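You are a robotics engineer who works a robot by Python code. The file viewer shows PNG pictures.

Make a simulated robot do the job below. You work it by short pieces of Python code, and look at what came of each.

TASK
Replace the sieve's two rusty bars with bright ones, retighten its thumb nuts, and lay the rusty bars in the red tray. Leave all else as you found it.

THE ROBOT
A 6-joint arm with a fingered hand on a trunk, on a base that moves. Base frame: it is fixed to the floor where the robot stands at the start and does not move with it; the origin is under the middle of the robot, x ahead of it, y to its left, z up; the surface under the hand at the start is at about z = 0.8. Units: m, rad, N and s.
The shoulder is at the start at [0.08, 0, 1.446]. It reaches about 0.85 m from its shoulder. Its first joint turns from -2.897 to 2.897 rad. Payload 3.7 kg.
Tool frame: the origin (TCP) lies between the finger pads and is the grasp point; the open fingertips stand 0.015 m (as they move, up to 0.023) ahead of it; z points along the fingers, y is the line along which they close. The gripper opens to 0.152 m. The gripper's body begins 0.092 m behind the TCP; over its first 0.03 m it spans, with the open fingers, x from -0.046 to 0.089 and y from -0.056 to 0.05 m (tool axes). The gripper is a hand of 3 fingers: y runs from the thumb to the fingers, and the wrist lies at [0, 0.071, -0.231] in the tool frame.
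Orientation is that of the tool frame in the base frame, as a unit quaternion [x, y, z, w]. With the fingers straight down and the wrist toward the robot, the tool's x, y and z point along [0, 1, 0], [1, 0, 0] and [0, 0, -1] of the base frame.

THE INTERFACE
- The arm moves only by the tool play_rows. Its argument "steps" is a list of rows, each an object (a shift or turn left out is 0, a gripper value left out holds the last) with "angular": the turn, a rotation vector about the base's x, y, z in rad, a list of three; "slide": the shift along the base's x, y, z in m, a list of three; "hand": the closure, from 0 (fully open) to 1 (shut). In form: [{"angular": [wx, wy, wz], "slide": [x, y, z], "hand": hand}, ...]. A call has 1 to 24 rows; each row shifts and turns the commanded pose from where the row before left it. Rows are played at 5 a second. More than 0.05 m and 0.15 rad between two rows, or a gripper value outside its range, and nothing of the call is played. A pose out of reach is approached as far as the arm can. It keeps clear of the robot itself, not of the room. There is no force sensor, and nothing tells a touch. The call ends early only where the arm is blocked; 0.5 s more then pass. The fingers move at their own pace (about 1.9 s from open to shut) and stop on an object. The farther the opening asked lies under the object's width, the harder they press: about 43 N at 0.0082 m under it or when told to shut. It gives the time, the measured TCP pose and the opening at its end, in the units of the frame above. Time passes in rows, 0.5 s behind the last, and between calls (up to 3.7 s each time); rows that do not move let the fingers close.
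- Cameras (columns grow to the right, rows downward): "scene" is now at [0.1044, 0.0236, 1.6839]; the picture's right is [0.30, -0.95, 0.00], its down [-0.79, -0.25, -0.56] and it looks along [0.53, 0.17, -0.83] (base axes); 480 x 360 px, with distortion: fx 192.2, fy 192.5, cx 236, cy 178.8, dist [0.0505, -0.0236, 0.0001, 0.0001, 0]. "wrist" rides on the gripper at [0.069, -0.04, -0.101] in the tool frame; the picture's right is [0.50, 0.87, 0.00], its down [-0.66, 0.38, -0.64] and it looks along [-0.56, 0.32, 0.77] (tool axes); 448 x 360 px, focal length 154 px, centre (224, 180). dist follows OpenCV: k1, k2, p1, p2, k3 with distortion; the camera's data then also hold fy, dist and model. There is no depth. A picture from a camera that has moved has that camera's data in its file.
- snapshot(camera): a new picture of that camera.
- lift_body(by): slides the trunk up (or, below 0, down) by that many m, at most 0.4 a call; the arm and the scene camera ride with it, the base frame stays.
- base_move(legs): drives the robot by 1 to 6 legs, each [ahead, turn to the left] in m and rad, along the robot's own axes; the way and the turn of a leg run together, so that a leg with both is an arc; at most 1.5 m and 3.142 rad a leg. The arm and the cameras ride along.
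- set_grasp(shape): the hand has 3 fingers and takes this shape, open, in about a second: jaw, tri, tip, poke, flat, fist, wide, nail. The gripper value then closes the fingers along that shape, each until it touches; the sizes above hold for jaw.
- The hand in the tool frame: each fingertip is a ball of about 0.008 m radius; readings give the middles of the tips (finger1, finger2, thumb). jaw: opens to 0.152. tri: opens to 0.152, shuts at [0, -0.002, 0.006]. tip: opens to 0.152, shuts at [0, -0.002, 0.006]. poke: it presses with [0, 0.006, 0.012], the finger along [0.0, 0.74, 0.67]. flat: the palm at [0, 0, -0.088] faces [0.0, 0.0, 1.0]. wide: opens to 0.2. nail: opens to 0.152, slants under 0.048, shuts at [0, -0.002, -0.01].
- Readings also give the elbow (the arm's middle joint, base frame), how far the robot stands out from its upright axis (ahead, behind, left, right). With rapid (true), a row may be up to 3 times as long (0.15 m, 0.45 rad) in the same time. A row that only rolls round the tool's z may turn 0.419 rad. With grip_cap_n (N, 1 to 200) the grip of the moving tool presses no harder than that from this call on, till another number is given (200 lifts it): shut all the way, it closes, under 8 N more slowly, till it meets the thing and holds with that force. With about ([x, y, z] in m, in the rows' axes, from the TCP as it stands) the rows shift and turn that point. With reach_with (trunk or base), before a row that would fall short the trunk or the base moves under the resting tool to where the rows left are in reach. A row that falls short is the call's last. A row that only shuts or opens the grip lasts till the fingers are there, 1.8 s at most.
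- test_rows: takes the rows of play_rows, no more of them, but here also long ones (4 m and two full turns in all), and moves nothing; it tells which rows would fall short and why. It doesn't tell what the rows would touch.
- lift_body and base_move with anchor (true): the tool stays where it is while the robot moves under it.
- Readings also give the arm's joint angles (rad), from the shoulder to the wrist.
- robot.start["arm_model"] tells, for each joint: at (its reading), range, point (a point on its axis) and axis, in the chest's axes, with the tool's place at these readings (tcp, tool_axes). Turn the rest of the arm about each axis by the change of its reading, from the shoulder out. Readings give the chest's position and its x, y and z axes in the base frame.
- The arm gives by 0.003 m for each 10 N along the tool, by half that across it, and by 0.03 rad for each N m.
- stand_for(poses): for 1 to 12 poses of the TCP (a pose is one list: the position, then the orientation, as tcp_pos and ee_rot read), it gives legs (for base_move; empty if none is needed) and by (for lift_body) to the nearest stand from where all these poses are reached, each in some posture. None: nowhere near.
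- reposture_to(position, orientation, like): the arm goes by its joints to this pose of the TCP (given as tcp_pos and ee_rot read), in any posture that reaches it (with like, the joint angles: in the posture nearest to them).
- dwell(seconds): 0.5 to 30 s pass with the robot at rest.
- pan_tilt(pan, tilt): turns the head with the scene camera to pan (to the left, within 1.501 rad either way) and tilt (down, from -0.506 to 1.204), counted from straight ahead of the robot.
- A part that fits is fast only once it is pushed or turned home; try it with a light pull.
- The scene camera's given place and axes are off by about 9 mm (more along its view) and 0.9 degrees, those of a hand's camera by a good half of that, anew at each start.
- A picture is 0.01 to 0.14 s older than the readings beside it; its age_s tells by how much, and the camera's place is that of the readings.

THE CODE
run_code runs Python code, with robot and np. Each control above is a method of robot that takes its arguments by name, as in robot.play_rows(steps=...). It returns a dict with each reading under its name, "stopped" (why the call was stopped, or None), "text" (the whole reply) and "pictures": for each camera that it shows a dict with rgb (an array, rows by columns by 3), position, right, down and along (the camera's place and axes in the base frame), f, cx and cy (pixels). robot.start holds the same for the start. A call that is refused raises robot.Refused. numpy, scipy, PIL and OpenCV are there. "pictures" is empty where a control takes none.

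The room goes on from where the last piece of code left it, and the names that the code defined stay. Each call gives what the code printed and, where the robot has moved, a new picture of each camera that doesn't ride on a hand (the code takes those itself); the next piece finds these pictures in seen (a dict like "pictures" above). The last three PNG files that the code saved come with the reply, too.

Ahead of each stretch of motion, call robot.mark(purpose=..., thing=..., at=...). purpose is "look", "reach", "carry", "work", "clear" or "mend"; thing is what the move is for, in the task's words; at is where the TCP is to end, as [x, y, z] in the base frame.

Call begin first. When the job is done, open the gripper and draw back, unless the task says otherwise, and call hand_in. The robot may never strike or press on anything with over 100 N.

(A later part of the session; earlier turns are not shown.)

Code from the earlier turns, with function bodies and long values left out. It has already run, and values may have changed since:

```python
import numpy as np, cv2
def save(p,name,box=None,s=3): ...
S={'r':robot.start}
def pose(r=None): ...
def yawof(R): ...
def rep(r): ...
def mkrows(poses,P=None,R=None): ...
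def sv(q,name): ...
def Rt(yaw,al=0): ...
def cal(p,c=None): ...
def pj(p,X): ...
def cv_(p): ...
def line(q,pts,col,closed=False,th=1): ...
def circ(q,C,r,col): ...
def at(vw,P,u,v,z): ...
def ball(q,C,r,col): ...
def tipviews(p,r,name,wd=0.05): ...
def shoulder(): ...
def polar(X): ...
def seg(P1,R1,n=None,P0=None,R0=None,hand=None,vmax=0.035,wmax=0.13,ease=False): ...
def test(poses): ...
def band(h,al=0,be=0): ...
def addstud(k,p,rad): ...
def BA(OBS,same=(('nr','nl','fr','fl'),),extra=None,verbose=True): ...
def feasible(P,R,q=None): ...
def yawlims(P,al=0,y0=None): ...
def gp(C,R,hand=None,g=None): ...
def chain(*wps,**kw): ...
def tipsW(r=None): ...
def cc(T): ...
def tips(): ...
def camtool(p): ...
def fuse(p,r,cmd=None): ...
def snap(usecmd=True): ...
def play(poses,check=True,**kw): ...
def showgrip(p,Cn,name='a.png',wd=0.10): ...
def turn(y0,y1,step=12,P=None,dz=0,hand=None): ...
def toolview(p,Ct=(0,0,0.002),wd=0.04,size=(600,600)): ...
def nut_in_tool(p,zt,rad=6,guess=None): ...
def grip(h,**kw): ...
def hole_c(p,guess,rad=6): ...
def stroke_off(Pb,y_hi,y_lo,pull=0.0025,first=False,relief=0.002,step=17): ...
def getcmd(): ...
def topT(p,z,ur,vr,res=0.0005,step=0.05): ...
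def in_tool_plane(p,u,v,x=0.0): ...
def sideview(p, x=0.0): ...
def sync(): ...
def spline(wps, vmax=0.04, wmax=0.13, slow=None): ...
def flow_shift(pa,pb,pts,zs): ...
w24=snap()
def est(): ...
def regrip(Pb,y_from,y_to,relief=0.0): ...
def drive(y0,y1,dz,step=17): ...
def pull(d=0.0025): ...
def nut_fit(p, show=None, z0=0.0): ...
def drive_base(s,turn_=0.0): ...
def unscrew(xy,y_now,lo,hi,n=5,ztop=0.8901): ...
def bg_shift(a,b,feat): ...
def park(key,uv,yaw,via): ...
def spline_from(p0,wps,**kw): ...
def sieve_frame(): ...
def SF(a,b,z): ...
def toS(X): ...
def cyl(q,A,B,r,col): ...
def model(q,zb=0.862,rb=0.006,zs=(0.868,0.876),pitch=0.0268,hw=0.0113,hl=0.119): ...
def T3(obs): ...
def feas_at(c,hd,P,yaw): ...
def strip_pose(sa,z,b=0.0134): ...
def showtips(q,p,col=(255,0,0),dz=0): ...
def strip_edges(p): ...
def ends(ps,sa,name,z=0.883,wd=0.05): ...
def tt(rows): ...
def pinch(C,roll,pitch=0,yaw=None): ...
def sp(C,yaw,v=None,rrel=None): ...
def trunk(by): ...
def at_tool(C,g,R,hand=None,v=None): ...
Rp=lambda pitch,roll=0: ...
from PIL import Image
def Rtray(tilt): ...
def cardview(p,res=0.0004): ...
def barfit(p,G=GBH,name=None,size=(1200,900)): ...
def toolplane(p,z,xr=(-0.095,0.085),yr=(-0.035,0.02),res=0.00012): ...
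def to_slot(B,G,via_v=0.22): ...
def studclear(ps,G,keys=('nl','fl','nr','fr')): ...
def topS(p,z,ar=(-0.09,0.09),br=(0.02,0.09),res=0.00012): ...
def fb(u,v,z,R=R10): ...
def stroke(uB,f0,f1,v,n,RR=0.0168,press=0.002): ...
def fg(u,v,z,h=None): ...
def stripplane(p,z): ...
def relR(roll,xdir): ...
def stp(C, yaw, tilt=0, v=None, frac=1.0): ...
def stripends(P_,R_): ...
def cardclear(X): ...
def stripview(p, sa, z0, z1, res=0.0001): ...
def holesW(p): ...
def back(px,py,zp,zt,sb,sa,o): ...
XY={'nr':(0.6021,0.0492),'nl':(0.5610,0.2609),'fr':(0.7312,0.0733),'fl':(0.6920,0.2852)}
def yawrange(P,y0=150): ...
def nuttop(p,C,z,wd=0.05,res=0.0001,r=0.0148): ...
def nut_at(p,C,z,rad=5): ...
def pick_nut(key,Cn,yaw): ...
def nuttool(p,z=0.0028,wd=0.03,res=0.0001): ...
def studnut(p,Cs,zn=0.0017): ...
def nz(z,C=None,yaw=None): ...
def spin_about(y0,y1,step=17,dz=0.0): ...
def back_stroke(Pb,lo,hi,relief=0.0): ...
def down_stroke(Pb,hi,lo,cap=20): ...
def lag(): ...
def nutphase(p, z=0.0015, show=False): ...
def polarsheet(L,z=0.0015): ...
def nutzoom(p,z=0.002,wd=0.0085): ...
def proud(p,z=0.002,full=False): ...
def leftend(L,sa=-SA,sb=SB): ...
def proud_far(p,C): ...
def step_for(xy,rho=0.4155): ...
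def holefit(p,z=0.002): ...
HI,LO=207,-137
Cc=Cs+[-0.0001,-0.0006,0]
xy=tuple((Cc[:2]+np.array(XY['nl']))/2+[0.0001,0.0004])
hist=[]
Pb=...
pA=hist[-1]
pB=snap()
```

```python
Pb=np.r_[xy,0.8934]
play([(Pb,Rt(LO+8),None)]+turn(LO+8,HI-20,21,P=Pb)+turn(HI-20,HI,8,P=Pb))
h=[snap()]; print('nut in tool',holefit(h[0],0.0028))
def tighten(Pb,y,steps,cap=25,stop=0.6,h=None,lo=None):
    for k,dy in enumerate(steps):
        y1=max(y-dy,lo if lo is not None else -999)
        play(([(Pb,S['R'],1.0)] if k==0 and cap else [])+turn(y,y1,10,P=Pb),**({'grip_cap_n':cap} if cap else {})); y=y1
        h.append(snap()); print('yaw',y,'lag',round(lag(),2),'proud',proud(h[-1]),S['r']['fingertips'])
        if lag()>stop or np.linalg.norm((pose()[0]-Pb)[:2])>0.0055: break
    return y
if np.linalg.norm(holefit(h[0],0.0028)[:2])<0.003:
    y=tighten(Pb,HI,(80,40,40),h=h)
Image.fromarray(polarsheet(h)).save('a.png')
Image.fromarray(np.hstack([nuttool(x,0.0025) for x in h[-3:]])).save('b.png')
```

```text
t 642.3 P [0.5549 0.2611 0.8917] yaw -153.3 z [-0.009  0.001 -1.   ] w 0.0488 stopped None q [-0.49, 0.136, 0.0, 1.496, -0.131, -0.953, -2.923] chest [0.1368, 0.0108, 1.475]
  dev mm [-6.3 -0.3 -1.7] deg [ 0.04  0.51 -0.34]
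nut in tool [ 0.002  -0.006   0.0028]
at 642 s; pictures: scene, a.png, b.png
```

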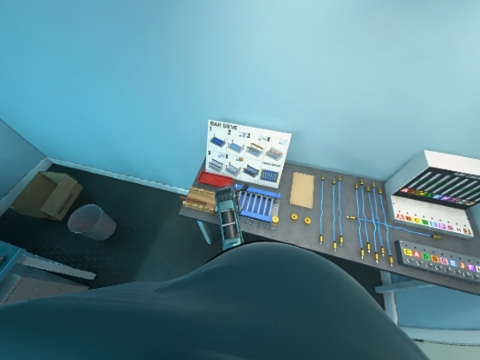

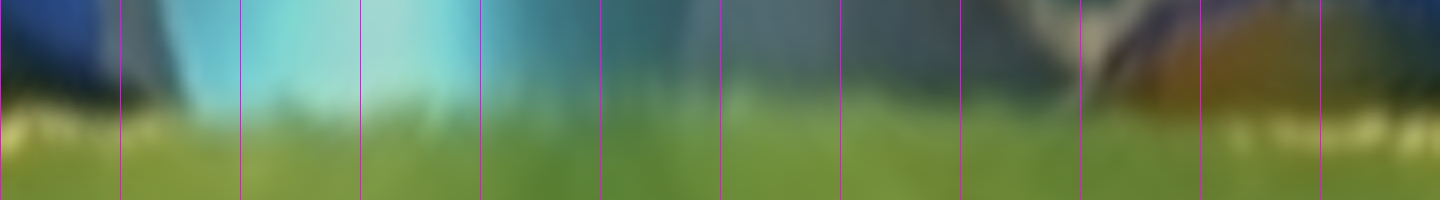

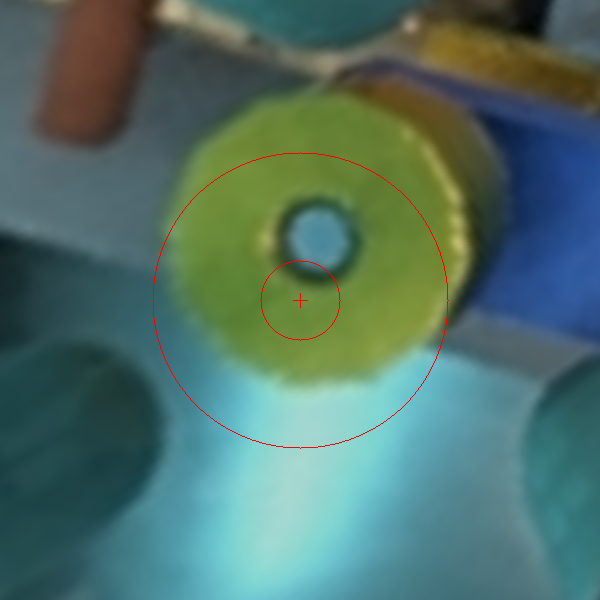

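```python
q1=snap(); print(holefit(q1,0.0028), camtool(q1)[0] if False else q1['given'][0], h[0]['given'][0], getcmd(), S['P'])
print({k:v for k,v in S['r'].items() if k in('robot x, y, heading','chest position','chest axes','trunk travel left (down, up)')})
Image.fromarray(np.hstack([nuttool(x,0.0025) for x in (h[0],q1)])).save('b.png')
```

```text
[ 0.002  -0.006   0.0028] [0.6228 0.2183 0.9919] [0.6228 0.2183 0.9919] [0.5614 0.2613 0.8932] [0.5612 0.2614 0.8934]
{'trunk travel left (down, up)': [-0.835, 0.005], 'robot x, y, heading': [0.143, 0.011, 0.146], 'chest position': [0.1368, 0.0108, 1.475], 'chest axes': [[0.9886, 0.1503, 0.0018], [-0.1503, 0.9886, -0.0001], [-0.0018, -0.0001, 1.0]]}
at 642 s; pictures: scene, b.png
```

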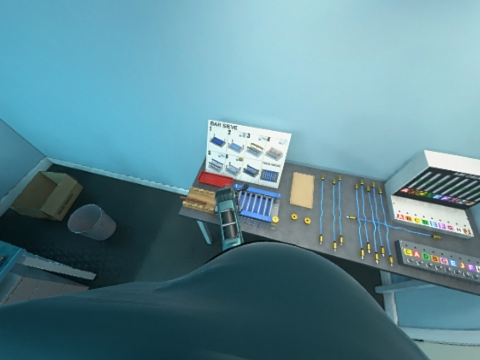

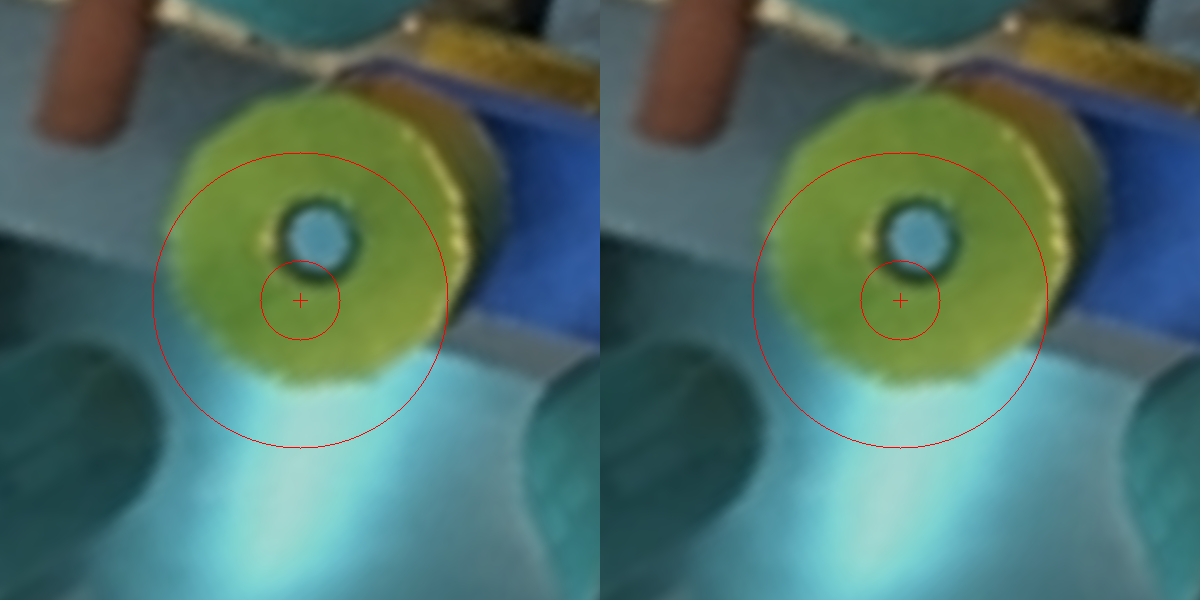

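```python
r=robot.dwell(seconds=1.0); rep(r); print(r['chest axes'],r['robot x, y, heading'])
q1=snap(); print(holefit(q1,0.0028))
```

```text
t 643.3 P [0.555  0.2611 0.8917] yaw -153.6 z [-0.01   0.004 -1.   ] w 0.0488 stopped None q [-0.49, 0.136, 0.0, 1.494, -0.131, -0.953, -2.922] chest [0.1365, 0.0111, 1.475]
[[0.9887, 0.1498, 0.0021], [-0.1498, 0.9887, -0.0003], [-0.0021, 0.0, 1.0]] [0.1432, 0.011, 0.146]
[ 0.0019 -0.0059  0.0028]
at 643 s; pictures: scene
```

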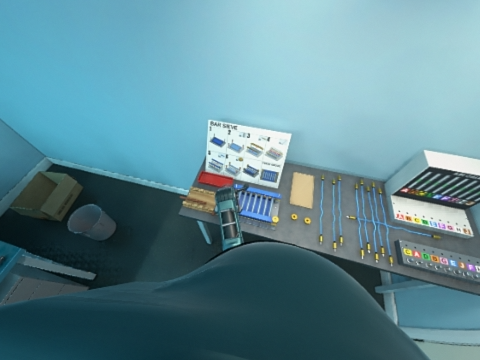

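```python
robot.mark(purpose='mend',thing='near left thumb nut',at=np.r_[xy,0.8955].tolist())
Pb=np.r_[xy,0.8956]
play([(Pb,Rt(HI-6),None)]); tips()
h=[snap()]; print(holefit(h[0],0.0045), S['r']['robot x, y, heading'])
Image.fromarray(nuttool(h[0],0.0045)).save('b.png')
```

```text
t 643.8 P [0.5592 0.26   0.8929] yaw -159.4 z [-0.006  0.002 -1.   ] w 0.0493 stopped None q [-0.51, 0.145, 0.0, 1.491, -0.229, -0.976, -2.777] chest [0.1395, 0.0118, 1.4743]
  dev mm [-2.  -1.4 -2.7] deg [ 0.1   0.35 -0.38]
tips [[0.0296, 0.0165, 0.0057], [-0.0277, 0.0157, 0.0064], [-0.0001, -0.0317, 0.0059]] centre tool (array([0.0012, 0.0008, 0.006 ]), np.float64(0.03249604221786742)) world [0.5589 0.2587 0.8869]
[-0.0003 -0.0026  0.0045] [0.1433, 0.011, 0.146]
at 644 s; pictures: scene, b.png
```

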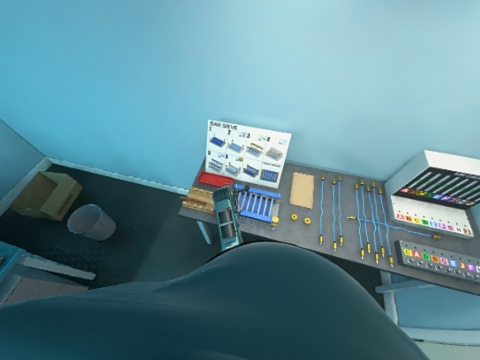

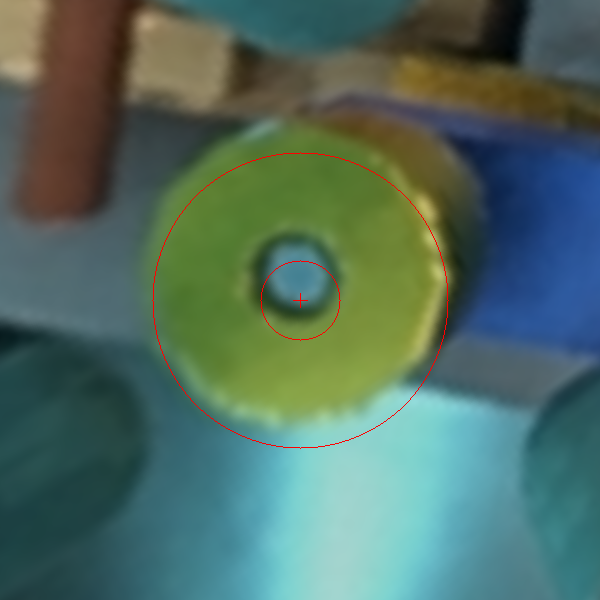

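```python
Pb=np.r_[xy,0.8946]
play([(Pb,Rt(HI-12),None),(Pb,Rt(HI-19),None)]); tips()
h=[snap()]; print(holefit(h[0],0.0035))
Image.fromarray(nuttool(h[0],0.0035)).save('b.png')
```

```text
t 644.7 P [0.5621 0.2619 0.8936] yaw -172.3 z [ 0.    -0.003 -1.   ] w 0.0483 stopped None q [-0.552, 0.169, 0.0, 1.459, -0.41, -1.051, -2.477] chest [0.14, 0.012, 1.475]
  dev mm [ 0.9  0.5 -1. ] deg [-0.16 -0.01 -0.3 ]
tips [[0.0266, 0.015, 0.0057], [-0.0277, 0.0157, 0.0064], [-0.0001, -0.0317, 0.0059]] centre tool (array([-0.0008, -0.0003,  0.006 ]), np.float64(0.03136239481358959)) world [0.5623 0.2627 0.8876]
[ 0.0007 -0.0002  0.0035]
at 645 s; pictures: scene, b.png
```

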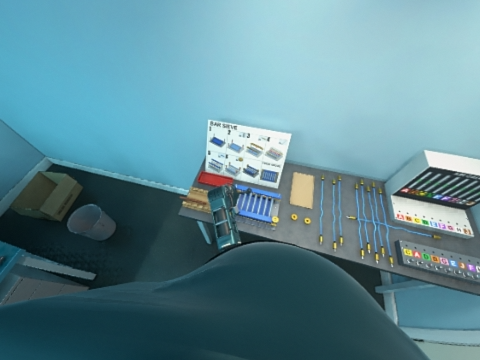

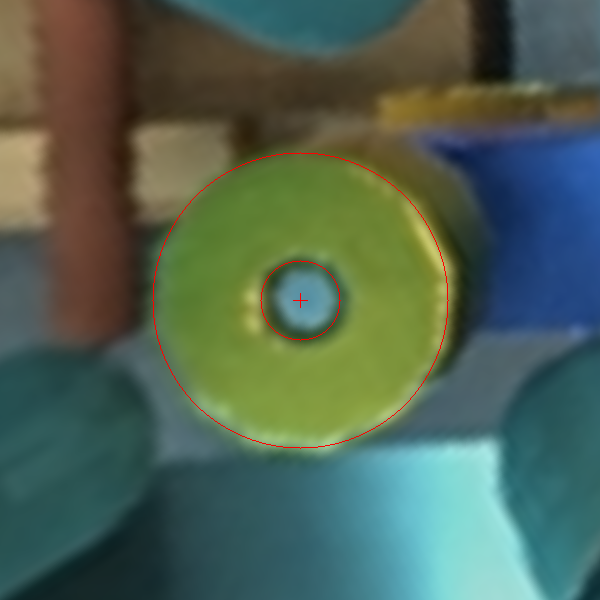

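```python
robot.mark(purpose='work',thing='near left thumb nut',at=Pb.tolist())
y=tighten(Pb,HI-19,(80,40,40,40),h=h)
Image.fromarray(polarsheet(h)).save('a.png')
Image.fromarray(np.hstack([nuttool(x,0.0025) for x in h[-3:]])).save('b.png')
```

```text
t 648.9 P [0.5606 0.2609 0.893 ] yaw 108.1 z [ 0.  0. -1.] w 0.0258 stopped None q [-0.611, 0.466, 0.0, 1.004, -0.632, -1.77, -1.155] chest [0.1418, 0.0107, 1.4752]
  dev mm [-0.6 -0.5 -1.6] deg [0.   0.   0.06]
yaw 108 lag 0.06 proud -0.05 [[0.0175, 0.0097, 0.0052], [-0.0172, 0.0097, 0.0061], [-0.0003, -0.0193, 0.0051]]
t 650.2 P [0.5602 0.2614 0.893 ] yaw 68.4 z [ 0.002 -0.    -1.   ] w 0.0262 stopped None q [-0.541, 0.635, 0.0, 0.695, -0.339, -1.943, -0.524] chest [0.1419, 0.0108, 1.4752]
  dev mm [-1.  -0.  -1.6] deg [-0.02 -0.11  0.44]
yaw 68 lag 0.44 proud 0.09 [[0.0175, 0.0097, 0.0052], [-0.0172, 0.0097, 0.0061], [-0.0003, -0.0193, 0.0051]]
t 651.5 P [0.5613 0.2611 0.8944] yaw 28.2 z [ 0.003 -0.002 -1.   ] w 0.0262 stopped None q [-0.443, 0.7, 0.0, 0.565, 0.07, -1.958, 0.106] chest [0.1418, 0.0133, 1.4742]
  dev mm [ 0.1 -0.3 -0.2] deg [-0.12 -0.2   0.15]
yaw 28 lag 0.15 proud 0.33 [[0.0175, 0.0097, 0.0052], [-0.0172, 0.0097, 0.0061], [-0.0003, -0.0193, 0.0051]]
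t 652.8 P [0.5644 0.2589 0.894 ] yaw -11.9 z [-0.    -0.003 -1.   ] w 0.0265 stopped None q [-0.346, 0.588, 0.0, 0.785, 0.454, -1.909, 0.735] chest [0.1423, 0.0107, 1.4751]
  dev mm [ 3.2 -2.5 -0.6] deg [-0.16  0.02  0.14]
yaw -12 lag 0.14 proud 0.12 [[0.0156, 0.0086, 0.0052], [-0.0137, 0.0084, 0.0051], [-0.0004, -0.0206, 0.0051]]
at 653 s; pictures: scene, a.png, b.png
```

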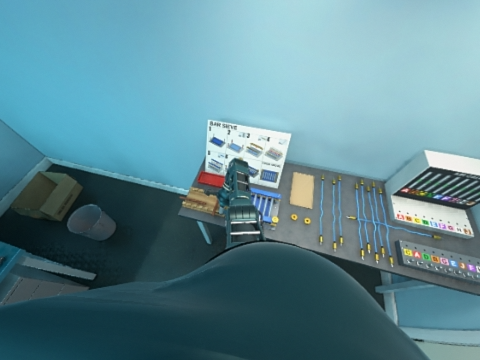

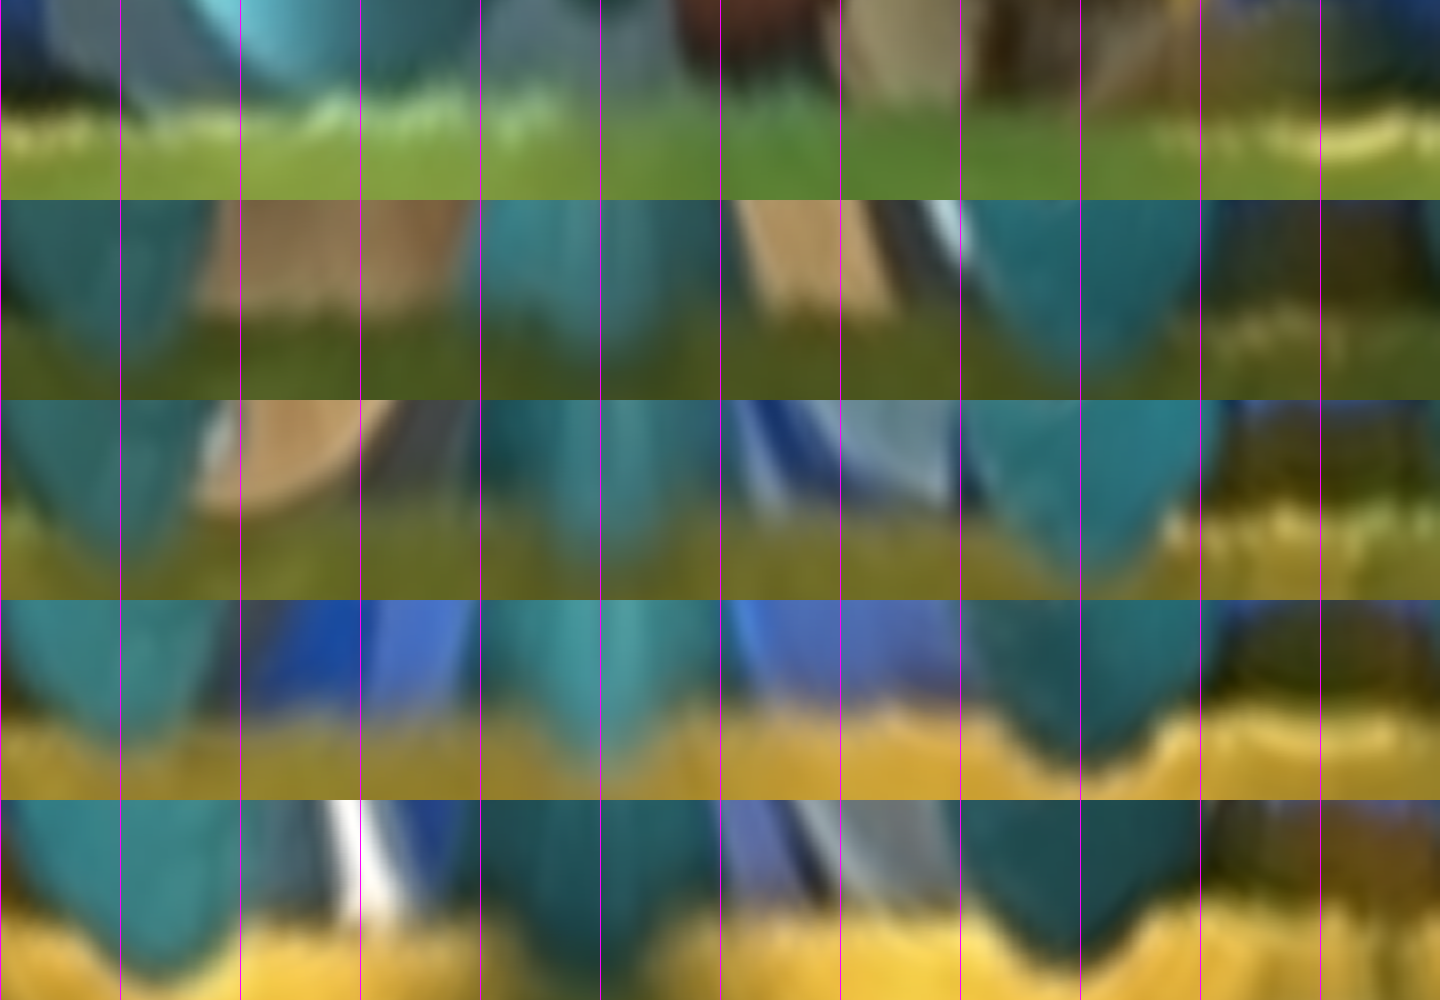

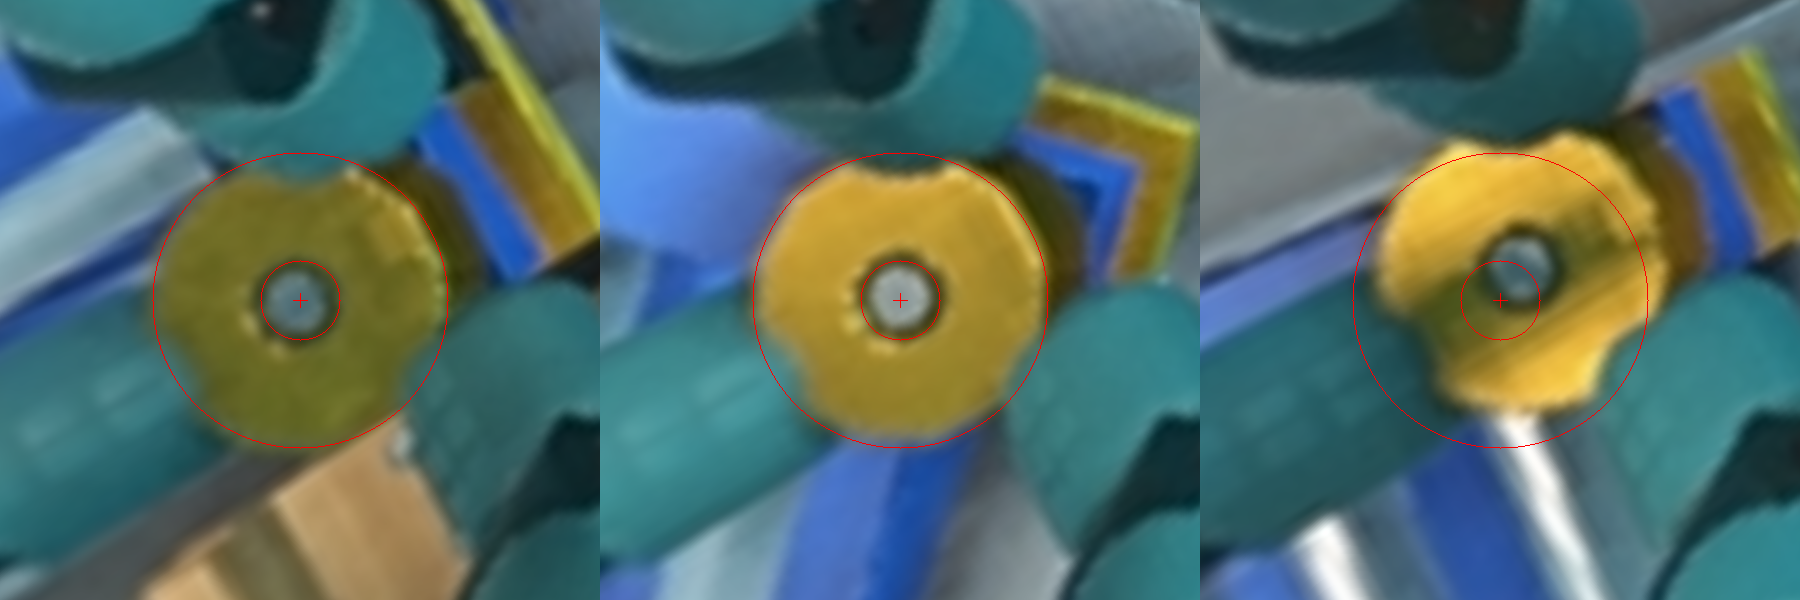

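```python
import inspect
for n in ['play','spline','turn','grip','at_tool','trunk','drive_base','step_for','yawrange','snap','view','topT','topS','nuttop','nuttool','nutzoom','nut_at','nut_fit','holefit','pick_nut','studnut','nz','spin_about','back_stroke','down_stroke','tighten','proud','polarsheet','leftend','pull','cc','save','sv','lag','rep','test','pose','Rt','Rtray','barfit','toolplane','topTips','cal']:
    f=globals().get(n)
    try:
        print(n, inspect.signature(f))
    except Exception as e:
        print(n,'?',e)
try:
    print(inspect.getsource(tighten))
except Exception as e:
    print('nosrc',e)
print(S['P'], yawof(S['R']))
print(S['r']['text'][:1500])
```

```text
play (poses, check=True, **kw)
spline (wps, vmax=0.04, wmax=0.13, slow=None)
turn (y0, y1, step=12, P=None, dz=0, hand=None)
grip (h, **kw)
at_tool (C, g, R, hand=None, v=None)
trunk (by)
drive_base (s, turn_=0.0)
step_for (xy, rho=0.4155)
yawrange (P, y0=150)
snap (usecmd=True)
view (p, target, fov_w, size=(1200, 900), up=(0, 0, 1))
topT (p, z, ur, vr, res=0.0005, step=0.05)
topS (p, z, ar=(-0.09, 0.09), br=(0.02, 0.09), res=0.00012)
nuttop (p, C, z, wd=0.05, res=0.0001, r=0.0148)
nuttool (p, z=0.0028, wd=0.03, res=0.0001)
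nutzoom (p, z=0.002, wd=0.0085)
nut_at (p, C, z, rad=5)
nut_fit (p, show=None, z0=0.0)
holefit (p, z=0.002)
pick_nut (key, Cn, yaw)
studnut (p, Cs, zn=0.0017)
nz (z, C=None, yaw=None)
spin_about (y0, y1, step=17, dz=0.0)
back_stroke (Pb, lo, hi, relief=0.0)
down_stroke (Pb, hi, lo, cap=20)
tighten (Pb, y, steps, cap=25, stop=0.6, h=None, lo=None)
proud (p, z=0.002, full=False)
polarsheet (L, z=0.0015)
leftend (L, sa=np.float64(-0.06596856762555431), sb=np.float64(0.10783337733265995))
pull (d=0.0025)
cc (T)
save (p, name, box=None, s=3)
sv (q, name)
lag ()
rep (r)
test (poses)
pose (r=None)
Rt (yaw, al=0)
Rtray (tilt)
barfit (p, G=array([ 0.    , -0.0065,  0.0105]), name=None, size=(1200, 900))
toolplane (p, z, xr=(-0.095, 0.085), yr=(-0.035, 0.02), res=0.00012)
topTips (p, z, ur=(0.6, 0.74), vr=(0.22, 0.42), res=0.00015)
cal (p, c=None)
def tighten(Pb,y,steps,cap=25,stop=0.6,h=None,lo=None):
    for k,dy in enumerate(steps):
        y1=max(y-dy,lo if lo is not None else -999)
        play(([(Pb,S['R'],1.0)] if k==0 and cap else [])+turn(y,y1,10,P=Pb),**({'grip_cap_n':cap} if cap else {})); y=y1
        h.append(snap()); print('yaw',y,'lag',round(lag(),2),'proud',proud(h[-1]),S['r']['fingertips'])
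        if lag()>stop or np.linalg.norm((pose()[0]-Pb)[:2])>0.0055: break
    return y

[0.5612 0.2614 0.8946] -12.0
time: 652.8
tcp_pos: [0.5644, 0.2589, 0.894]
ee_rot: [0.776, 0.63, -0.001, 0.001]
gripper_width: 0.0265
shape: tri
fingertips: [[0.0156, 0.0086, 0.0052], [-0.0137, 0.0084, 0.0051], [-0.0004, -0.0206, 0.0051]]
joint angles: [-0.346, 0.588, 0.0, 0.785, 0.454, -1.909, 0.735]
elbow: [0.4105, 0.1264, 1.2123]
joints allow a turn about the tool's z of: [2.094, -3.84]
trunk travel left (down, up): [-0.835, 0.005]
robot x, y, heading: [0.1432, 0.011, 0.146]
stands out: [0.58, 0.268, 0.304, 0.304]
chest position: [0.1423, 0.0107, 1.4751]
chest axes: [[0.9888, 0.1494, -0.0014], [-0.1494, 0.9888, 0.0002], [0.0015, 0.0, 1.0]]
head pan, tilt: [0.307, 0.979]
at 653 s; pictures: none, as the robot has not moved
```

```python
pw=snap(); ps=robot.snapshot(camera='scene')['pictures']['scene']
from PIL import Image
Image.fromarray(cv2.resize(pw['rgb'],None,fx=2.5,fy=2.5,interpolation=cv2.INTER_CUBIC)).save('w.png')
Image.fromarray(cv2.resize(ps['rgb'],None,fx=2.5,fy=2.5,interpolation=cv2.INTER_CUBIC)).save('s.png')
print(proud(pw))
```

```text
0.15
at 653 s; pictures: w.png, s.png
```

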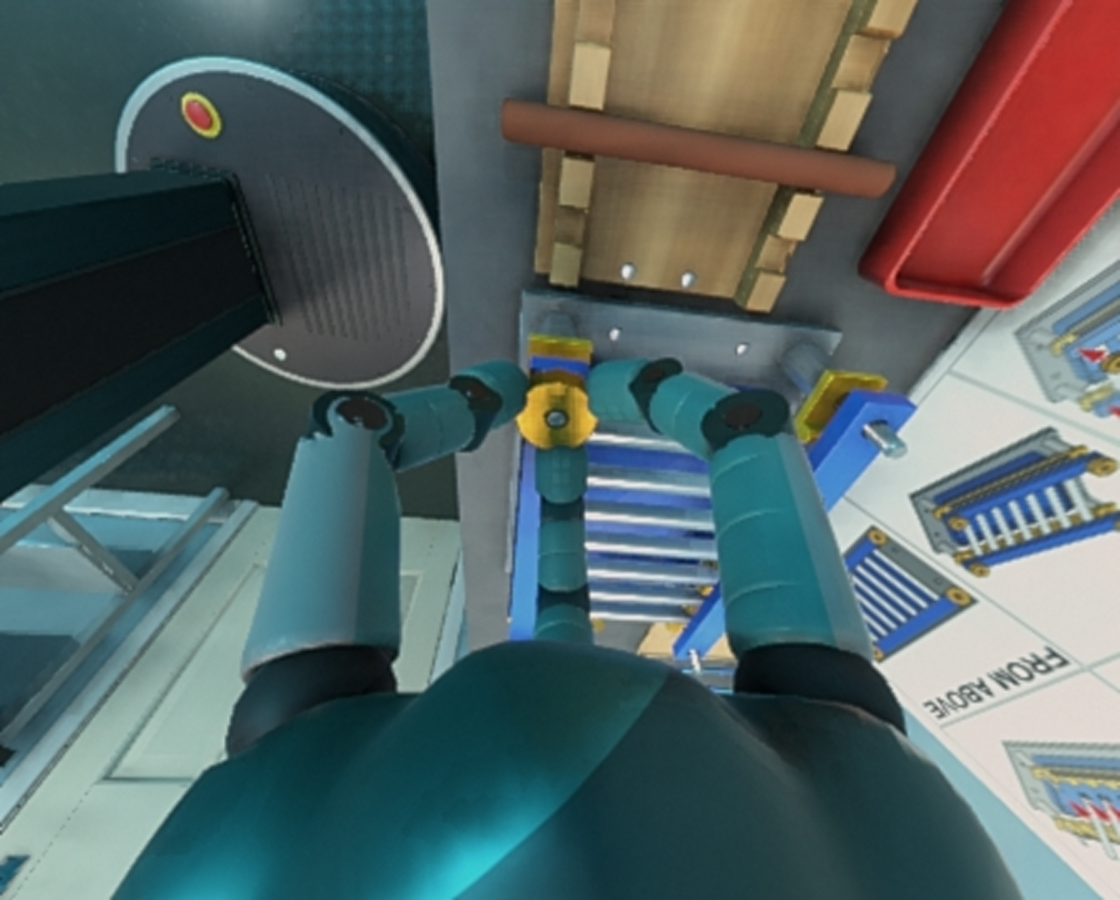

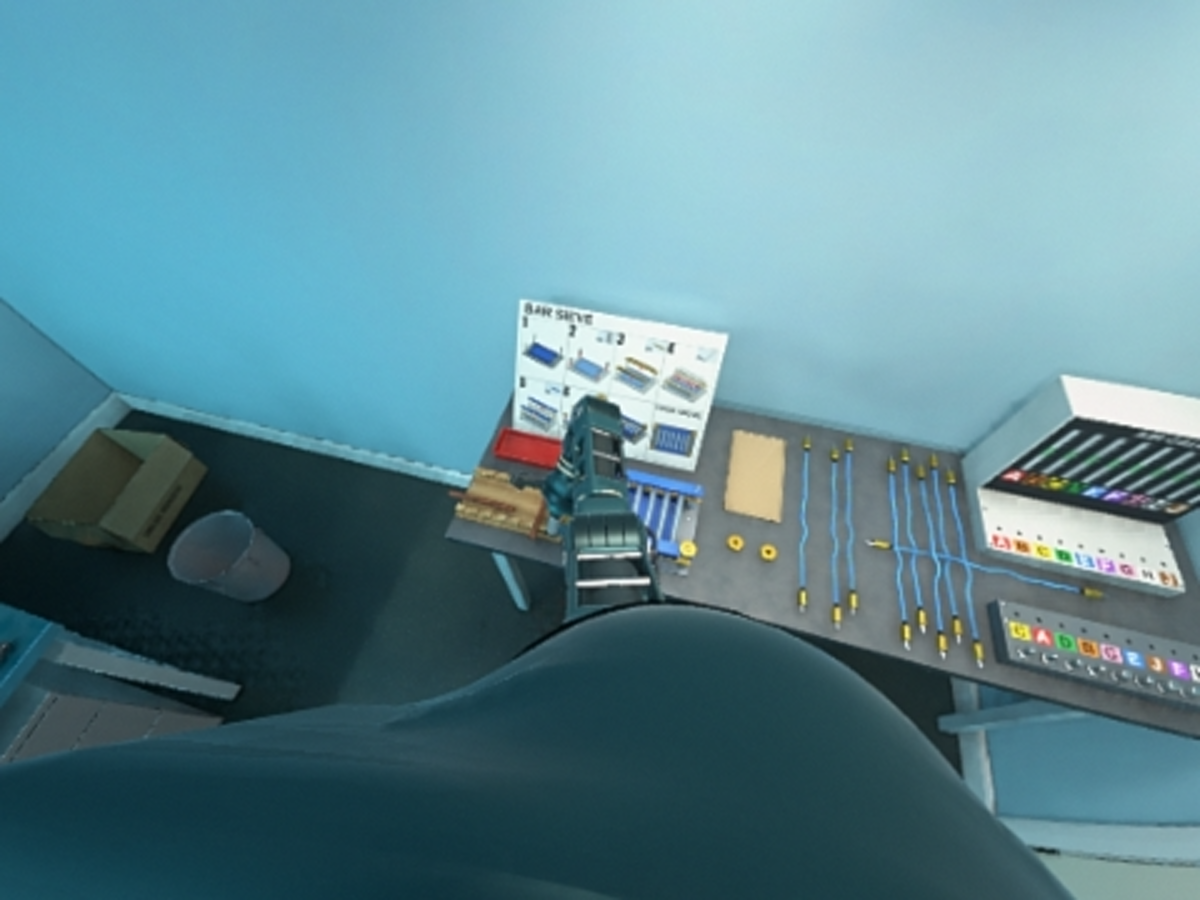

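```python
PN=np.array([0.6017,0.0492,0.8950])
def yawrange2(P,y0,ystart):
    P=np.array(P); out=[]
    n0=max(1,int(np.ceil(abs(y0-ystart)/22)))
    pre=[(S['P']+[0,0,0.03],Rt(ystart+(y0-ystart)*s),None) for s in np.arange(1,n0+1)/n0]
    pre=[pre[i] for i in sorted(set([len(pre)//3,2*len(pre)//3,len(pre)-1]))]
    def ok(y1):
        n=max(1,int(np.ceil(abs(y1-y0)/40)))
        ps=pre+[(P+[0,0,0.03],Rt(y0),None),(P,Rt(y0),None)]+[(P,Rt(y0+(y1-y0)*s),None) for s in np.arange(1,n+1)/n]
        return robot.test_rows(steps=mkrows(ps))['text']
    for lo,hi in ((y0,y0+70),(y0,y0-340)):
        for _ in range(8):
            m=(lo+hi)/2
            if ok(m).startswith('every'): lo=m
            else: hi=m
        out.append((round(lo),ok(hi)[18:120]))
    return out
print(yawrange2(PN,150,-12))
print(step_for((0.6017,0.0492)),step_for(XY['fr']),step_for(XY['fl']))
print(np.linalg.norm(PN[:2]-shoulder()[:2]))
```

```text
[(150, 'row 1, 2 (row 1: joint 5 at its end (1 is at the shoulder); short by 0.02 m and 0.663 rad; another pos'), (150, 'row 1, 2 (row 1: joint 5 at its end (1 is at the shoulder); short by 0.02 m and 0.663 rad; another pos')]
-0.03438002022213171 0.09696081604700652 0.13466381190193338
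0.3812215155523098
at 653 s; pictures: scene
```

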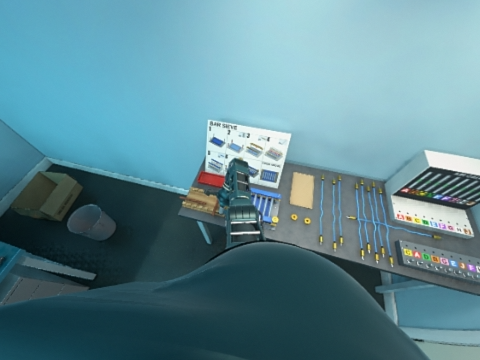

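```python
PbL=np.array([0.5612,0.2614,0.8958])
pre=[(PbL,Rt(40),None),(PbL,Rt(100),None),(PbL+[0,0,0.028],Rt(150),None),(PN+[0,0,0.028],Rt(160),None),(PN,Rt(160),None)]
print(test(pre))
def rng(pre,P,y0):
    out=[]
    def ok(y1):
        n=max(1,int(np.ceil(abs(y1-y0)/22)))
        ps=pre+[(P,Rt(y0+(y1-y0)*s),None) for s in np.arange(1,n+1)/n]
        return robot.test_rows(steps=mkrows(ps))['text']
    for lo,hi in ((y0,y0+70),(y0,y0-340)):
        for _ in range(8):
            m=(lo+hi)/2
            if ok(m).startswith('every'): lo=m
            else: hi=m
        out.append((round(lo),ok(hi)[18:120]))
    return out
print(rng(pre,PN,160))
for y in (60,80,100,120):
    print(y,[robot.test_rows(steps=mkrows([(PbL,Rt(40),None),(PbL,Rt(y),None),(PbL+[0,0,dz],Rt(y),None)]))['text'][:5] for dz in (0.005,0.01,0.02,0.03)])
```

```text
every row is in reach
fingertips at the last pose, as now bent (base frame): [[0.588, 0.037, 0.889], [0.599, 0.065, 0.889], [0.621, 0.042, 0.889]]
every row is in reach
fingertips at the last pose, as now bent (base frame): [[0.588, 0.037, 0.889], [0.599, 0.065, 0.889], [0.621, 0.042, 0.889]]
[(182, 'row 6 (row 6: joint 6 at its end (1 is at the shoulder); short by 0.001 m and 0.052 rad; no clear post'), (50, 'row 11 (row 11: joint 5 at its end (1 is at the shoulder); short by 0.002 m and 0.052 rad; no clear po')]
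60 ['every', 'every', 'would', 'would']
80 ['every', 'every', 'every', 'would']
100 ['every', 'every', 'every', 'every']
120 ['every', 'every', 'every', 'every']
at 653 s; pictures: scene
```

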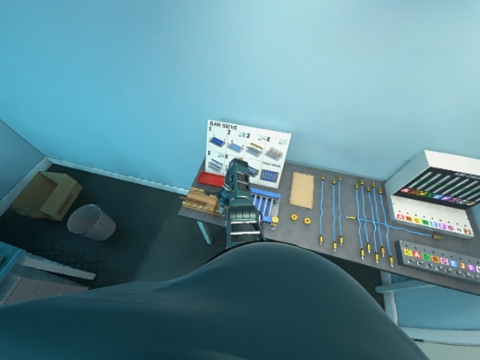

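```python
robot.mark(purpose='clear',thing='near left thumb nut',at=[0.5612,0.2614,0.924])
play([(S['P'],S['R'],0.68),(PbL,Rt(-4),None)]+turn(-4,64,21,P=PbL)+[(PbL+[0,0,dz],Rt(y),None) for dz,y in ((0.003,72),(0.008,80),(0.015,88),(0.023,96),(0.029,104))])
a=snap()
robot.mark(purpose='reach',thing='near right thumb nut',at=PN.tolist())
ps=spline([(np.r_[0.58,0.155,0.927],Rt(140),None),(PN+[0,0,0.028],Rt(176),None)],vmax=0.04,wmax=0.14)
play(ps)
b=snap()
save(a,'a.png',s=2.5); save(b,'b.png',s=2.5)
Cn=nut_at(b,PN,0.891); print(Cn, Cn-PN)
sv(nuttop(b,PN,0.891,wd=0.03),'c.png')
```

```text
t 657.2 P [0.561  0.2623 0.9237] yaw 103.9 z [-0.     0.002 -1.   ] w 0.0486 stopped None q [-0.607, 0.461, 0.0, 1.131, -0.634, -1.906, -1.173] chest [0.1412, 0.0116, 1.4758]
  dev mm [-0.2  0.9 -1.1] deg [ 0.11  0.01 -0.11]
t 659.5 P [0.6018 0.0475 0.923 ] yaw 175.9 z [-0.001 -0.001 -1.   ] w 0.0486 stopped None q [0.049, 0.044, 0.0, 1.73, -0.127, -1.086, -2.951] chest [0.1409, 0.0105, 1.4752]
  dev mm [ 0.1 -1.7  0. ] deg [-0.08  0.08 -0.13]
[0.6021 0.0488 0.891 ] [ 0.0004 -0.0004 -0.004 ]
at 659 s; pictures: scene, a.png, b.png, c.png
```

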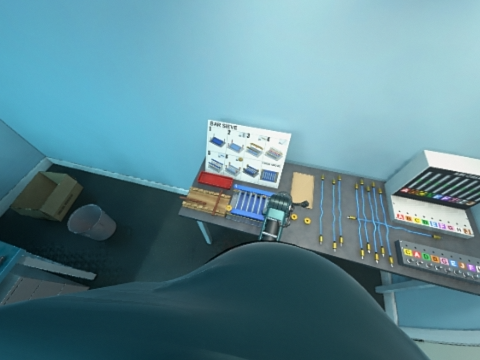

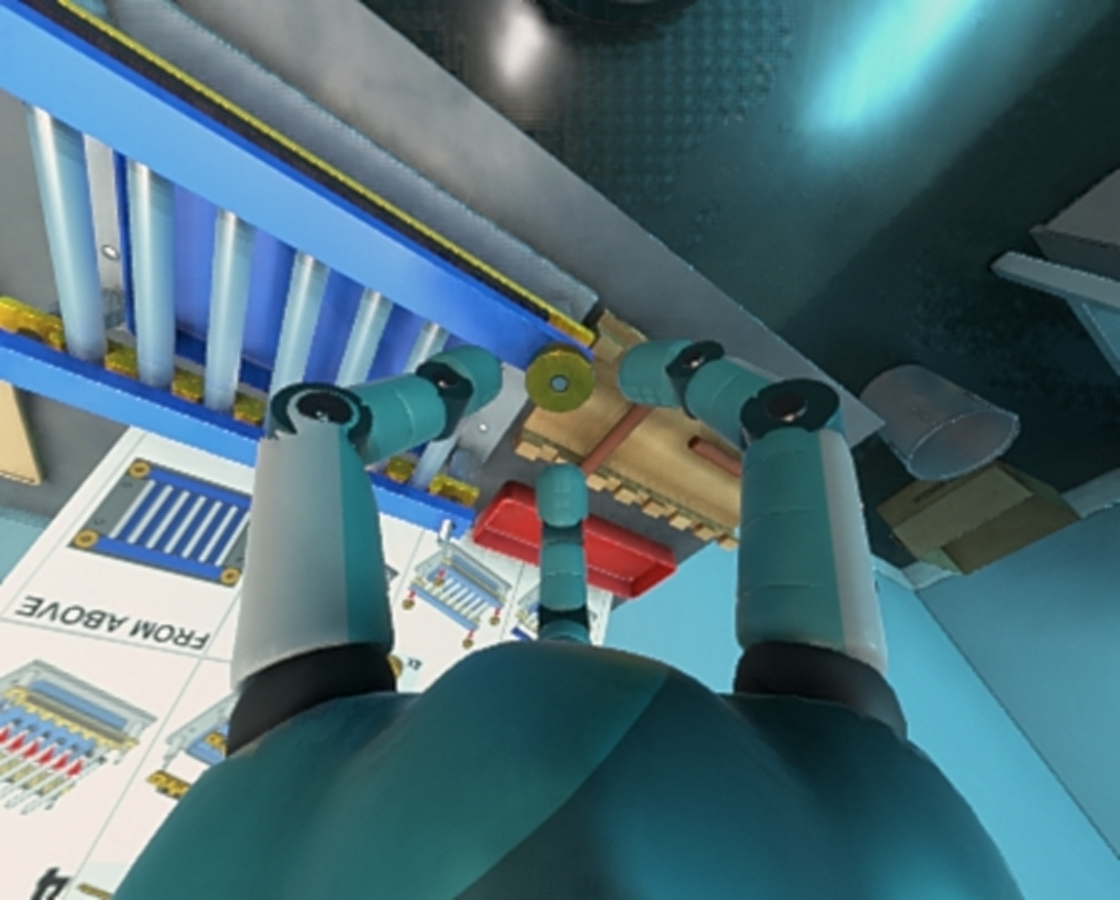

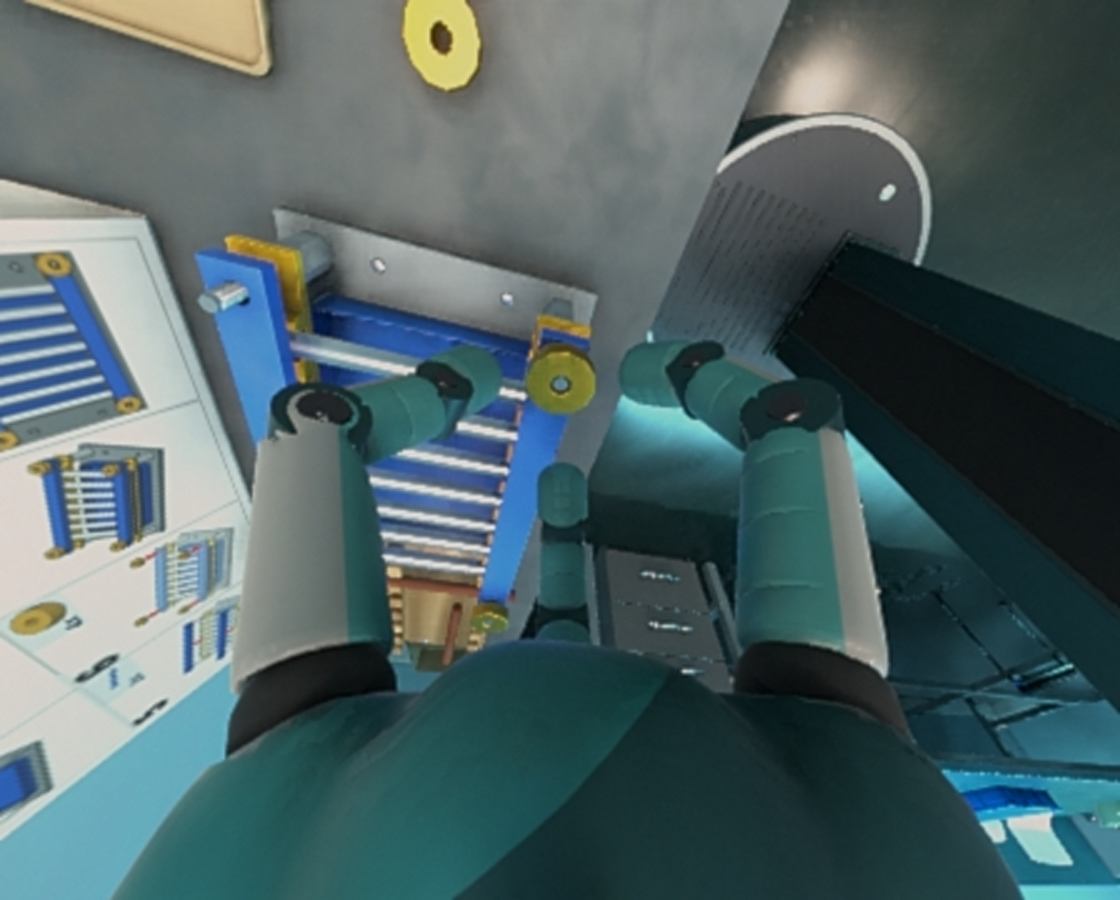

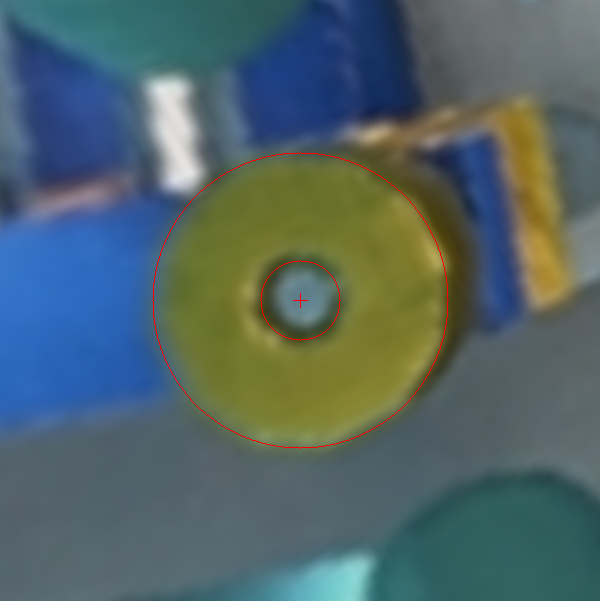

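```python
PN=np.array([0.6019,0.0490,0.8952])
play([(PN+[0,0,dz],S['R'],None) for dz in (0.016,0.007,0.002,0.0)])
a=snap(); print(holefit(a),proud(a)); tips()
sv(nuttool(a,0.002),'c.png')
```

```text
t 660.6 P [0.6029 0.0491 0.895 ] yaw 175.8 z [ 0.  0. -1.] w 0.0486 stopped None q [0.049, 0.042, 0.0, 1.625, -0.138, -0.979, -2.932] chest [0.141, 0.0108, 1.4752]
  dev mm [ 1.   0.1 -0.2] deg [ 0.    0.   -0.21]
[ 0.0013 -0.0005  0.002 ] -0.91
tips [[0.0279, 0.0162, 0.0057], [-0.0286, 0.0155, 0.0061], [-0.0004, -0.0313, 0.0059]] centre tool (array([-0.0002,  0.0007,  0.0059]), np.float64(0.032039969117953884)) world [0.6022 0.0493 0.8891]
at 661 s; pictures: scene, c.png
```

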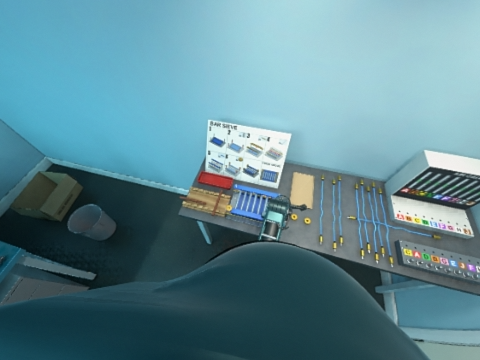

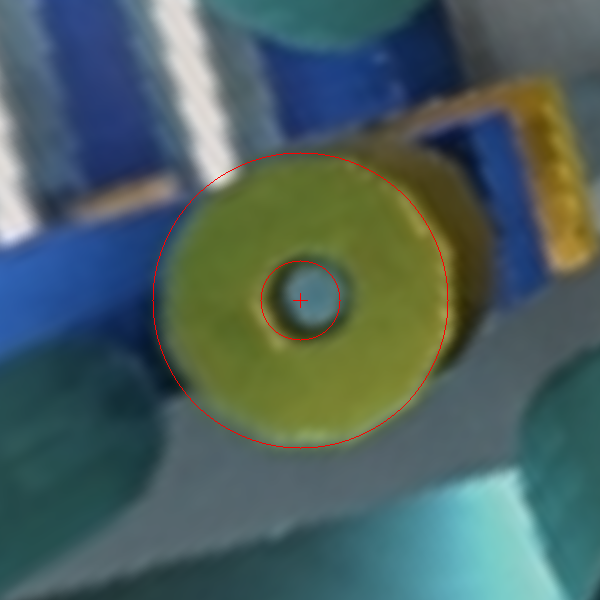

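```python
robot.mark(purpose='work',thing='near right thumb nut',at=[0.6019,0.049,0.8948])
PN=np.array([0.6019,0.0490,0.8948]); hN=[]
y=tighten(PN,176,[60,60],cap=25,h=hN)
sv(polarsheet([a]+hN),'c.png'); sv(np.hstack([nuttool(p,0.002) for p in hN]),'d.png')
```

```text
t 663.7 P [0.6026 0.049  0.8931] yaw 116.0 z [ 0.001  0.004 -1.   ] w 0.0261 stopped None q [-0.096, 0.192, 0.0, 1.428, -0.681, -1.473, -1.759] chest [0.1413, 0.0109, 1.4752]
  dev mm [ 0.7  0.  -1.7] deg [ 0.25 -0.06  0.02]
yaw 116 lag 0.02 proud -0.45 [[0.0173, 0.0105, 0.0058], [-0.0168, 0.0106, 0.0055], [-0.0007, -0.0188, 0.0048]]
t 665.5 P [0.6007 0.0492 0.8929] yaw 55.6 z [ 0.001 -0.004 -1.   ] w 0.0258 stopped None q [-0.049, 0.422, 0.0, 1.072, -0.517, -1.984, -0.862] chest [0.1411, 0.0102, 1.4752]
  dev mm [-1.2  0.2 -1.9] deg [-0.25 -0.04 -0.44]
yaw 56 lag -0.44 proud -0.08 [[0.017, 0.0105, 0.0055], [-0.0168, 0.0106, 0.0055], [-0.0007, -0.0188, 0.0048]]
at 665 s; pictures: scene, c.png, d.png
```

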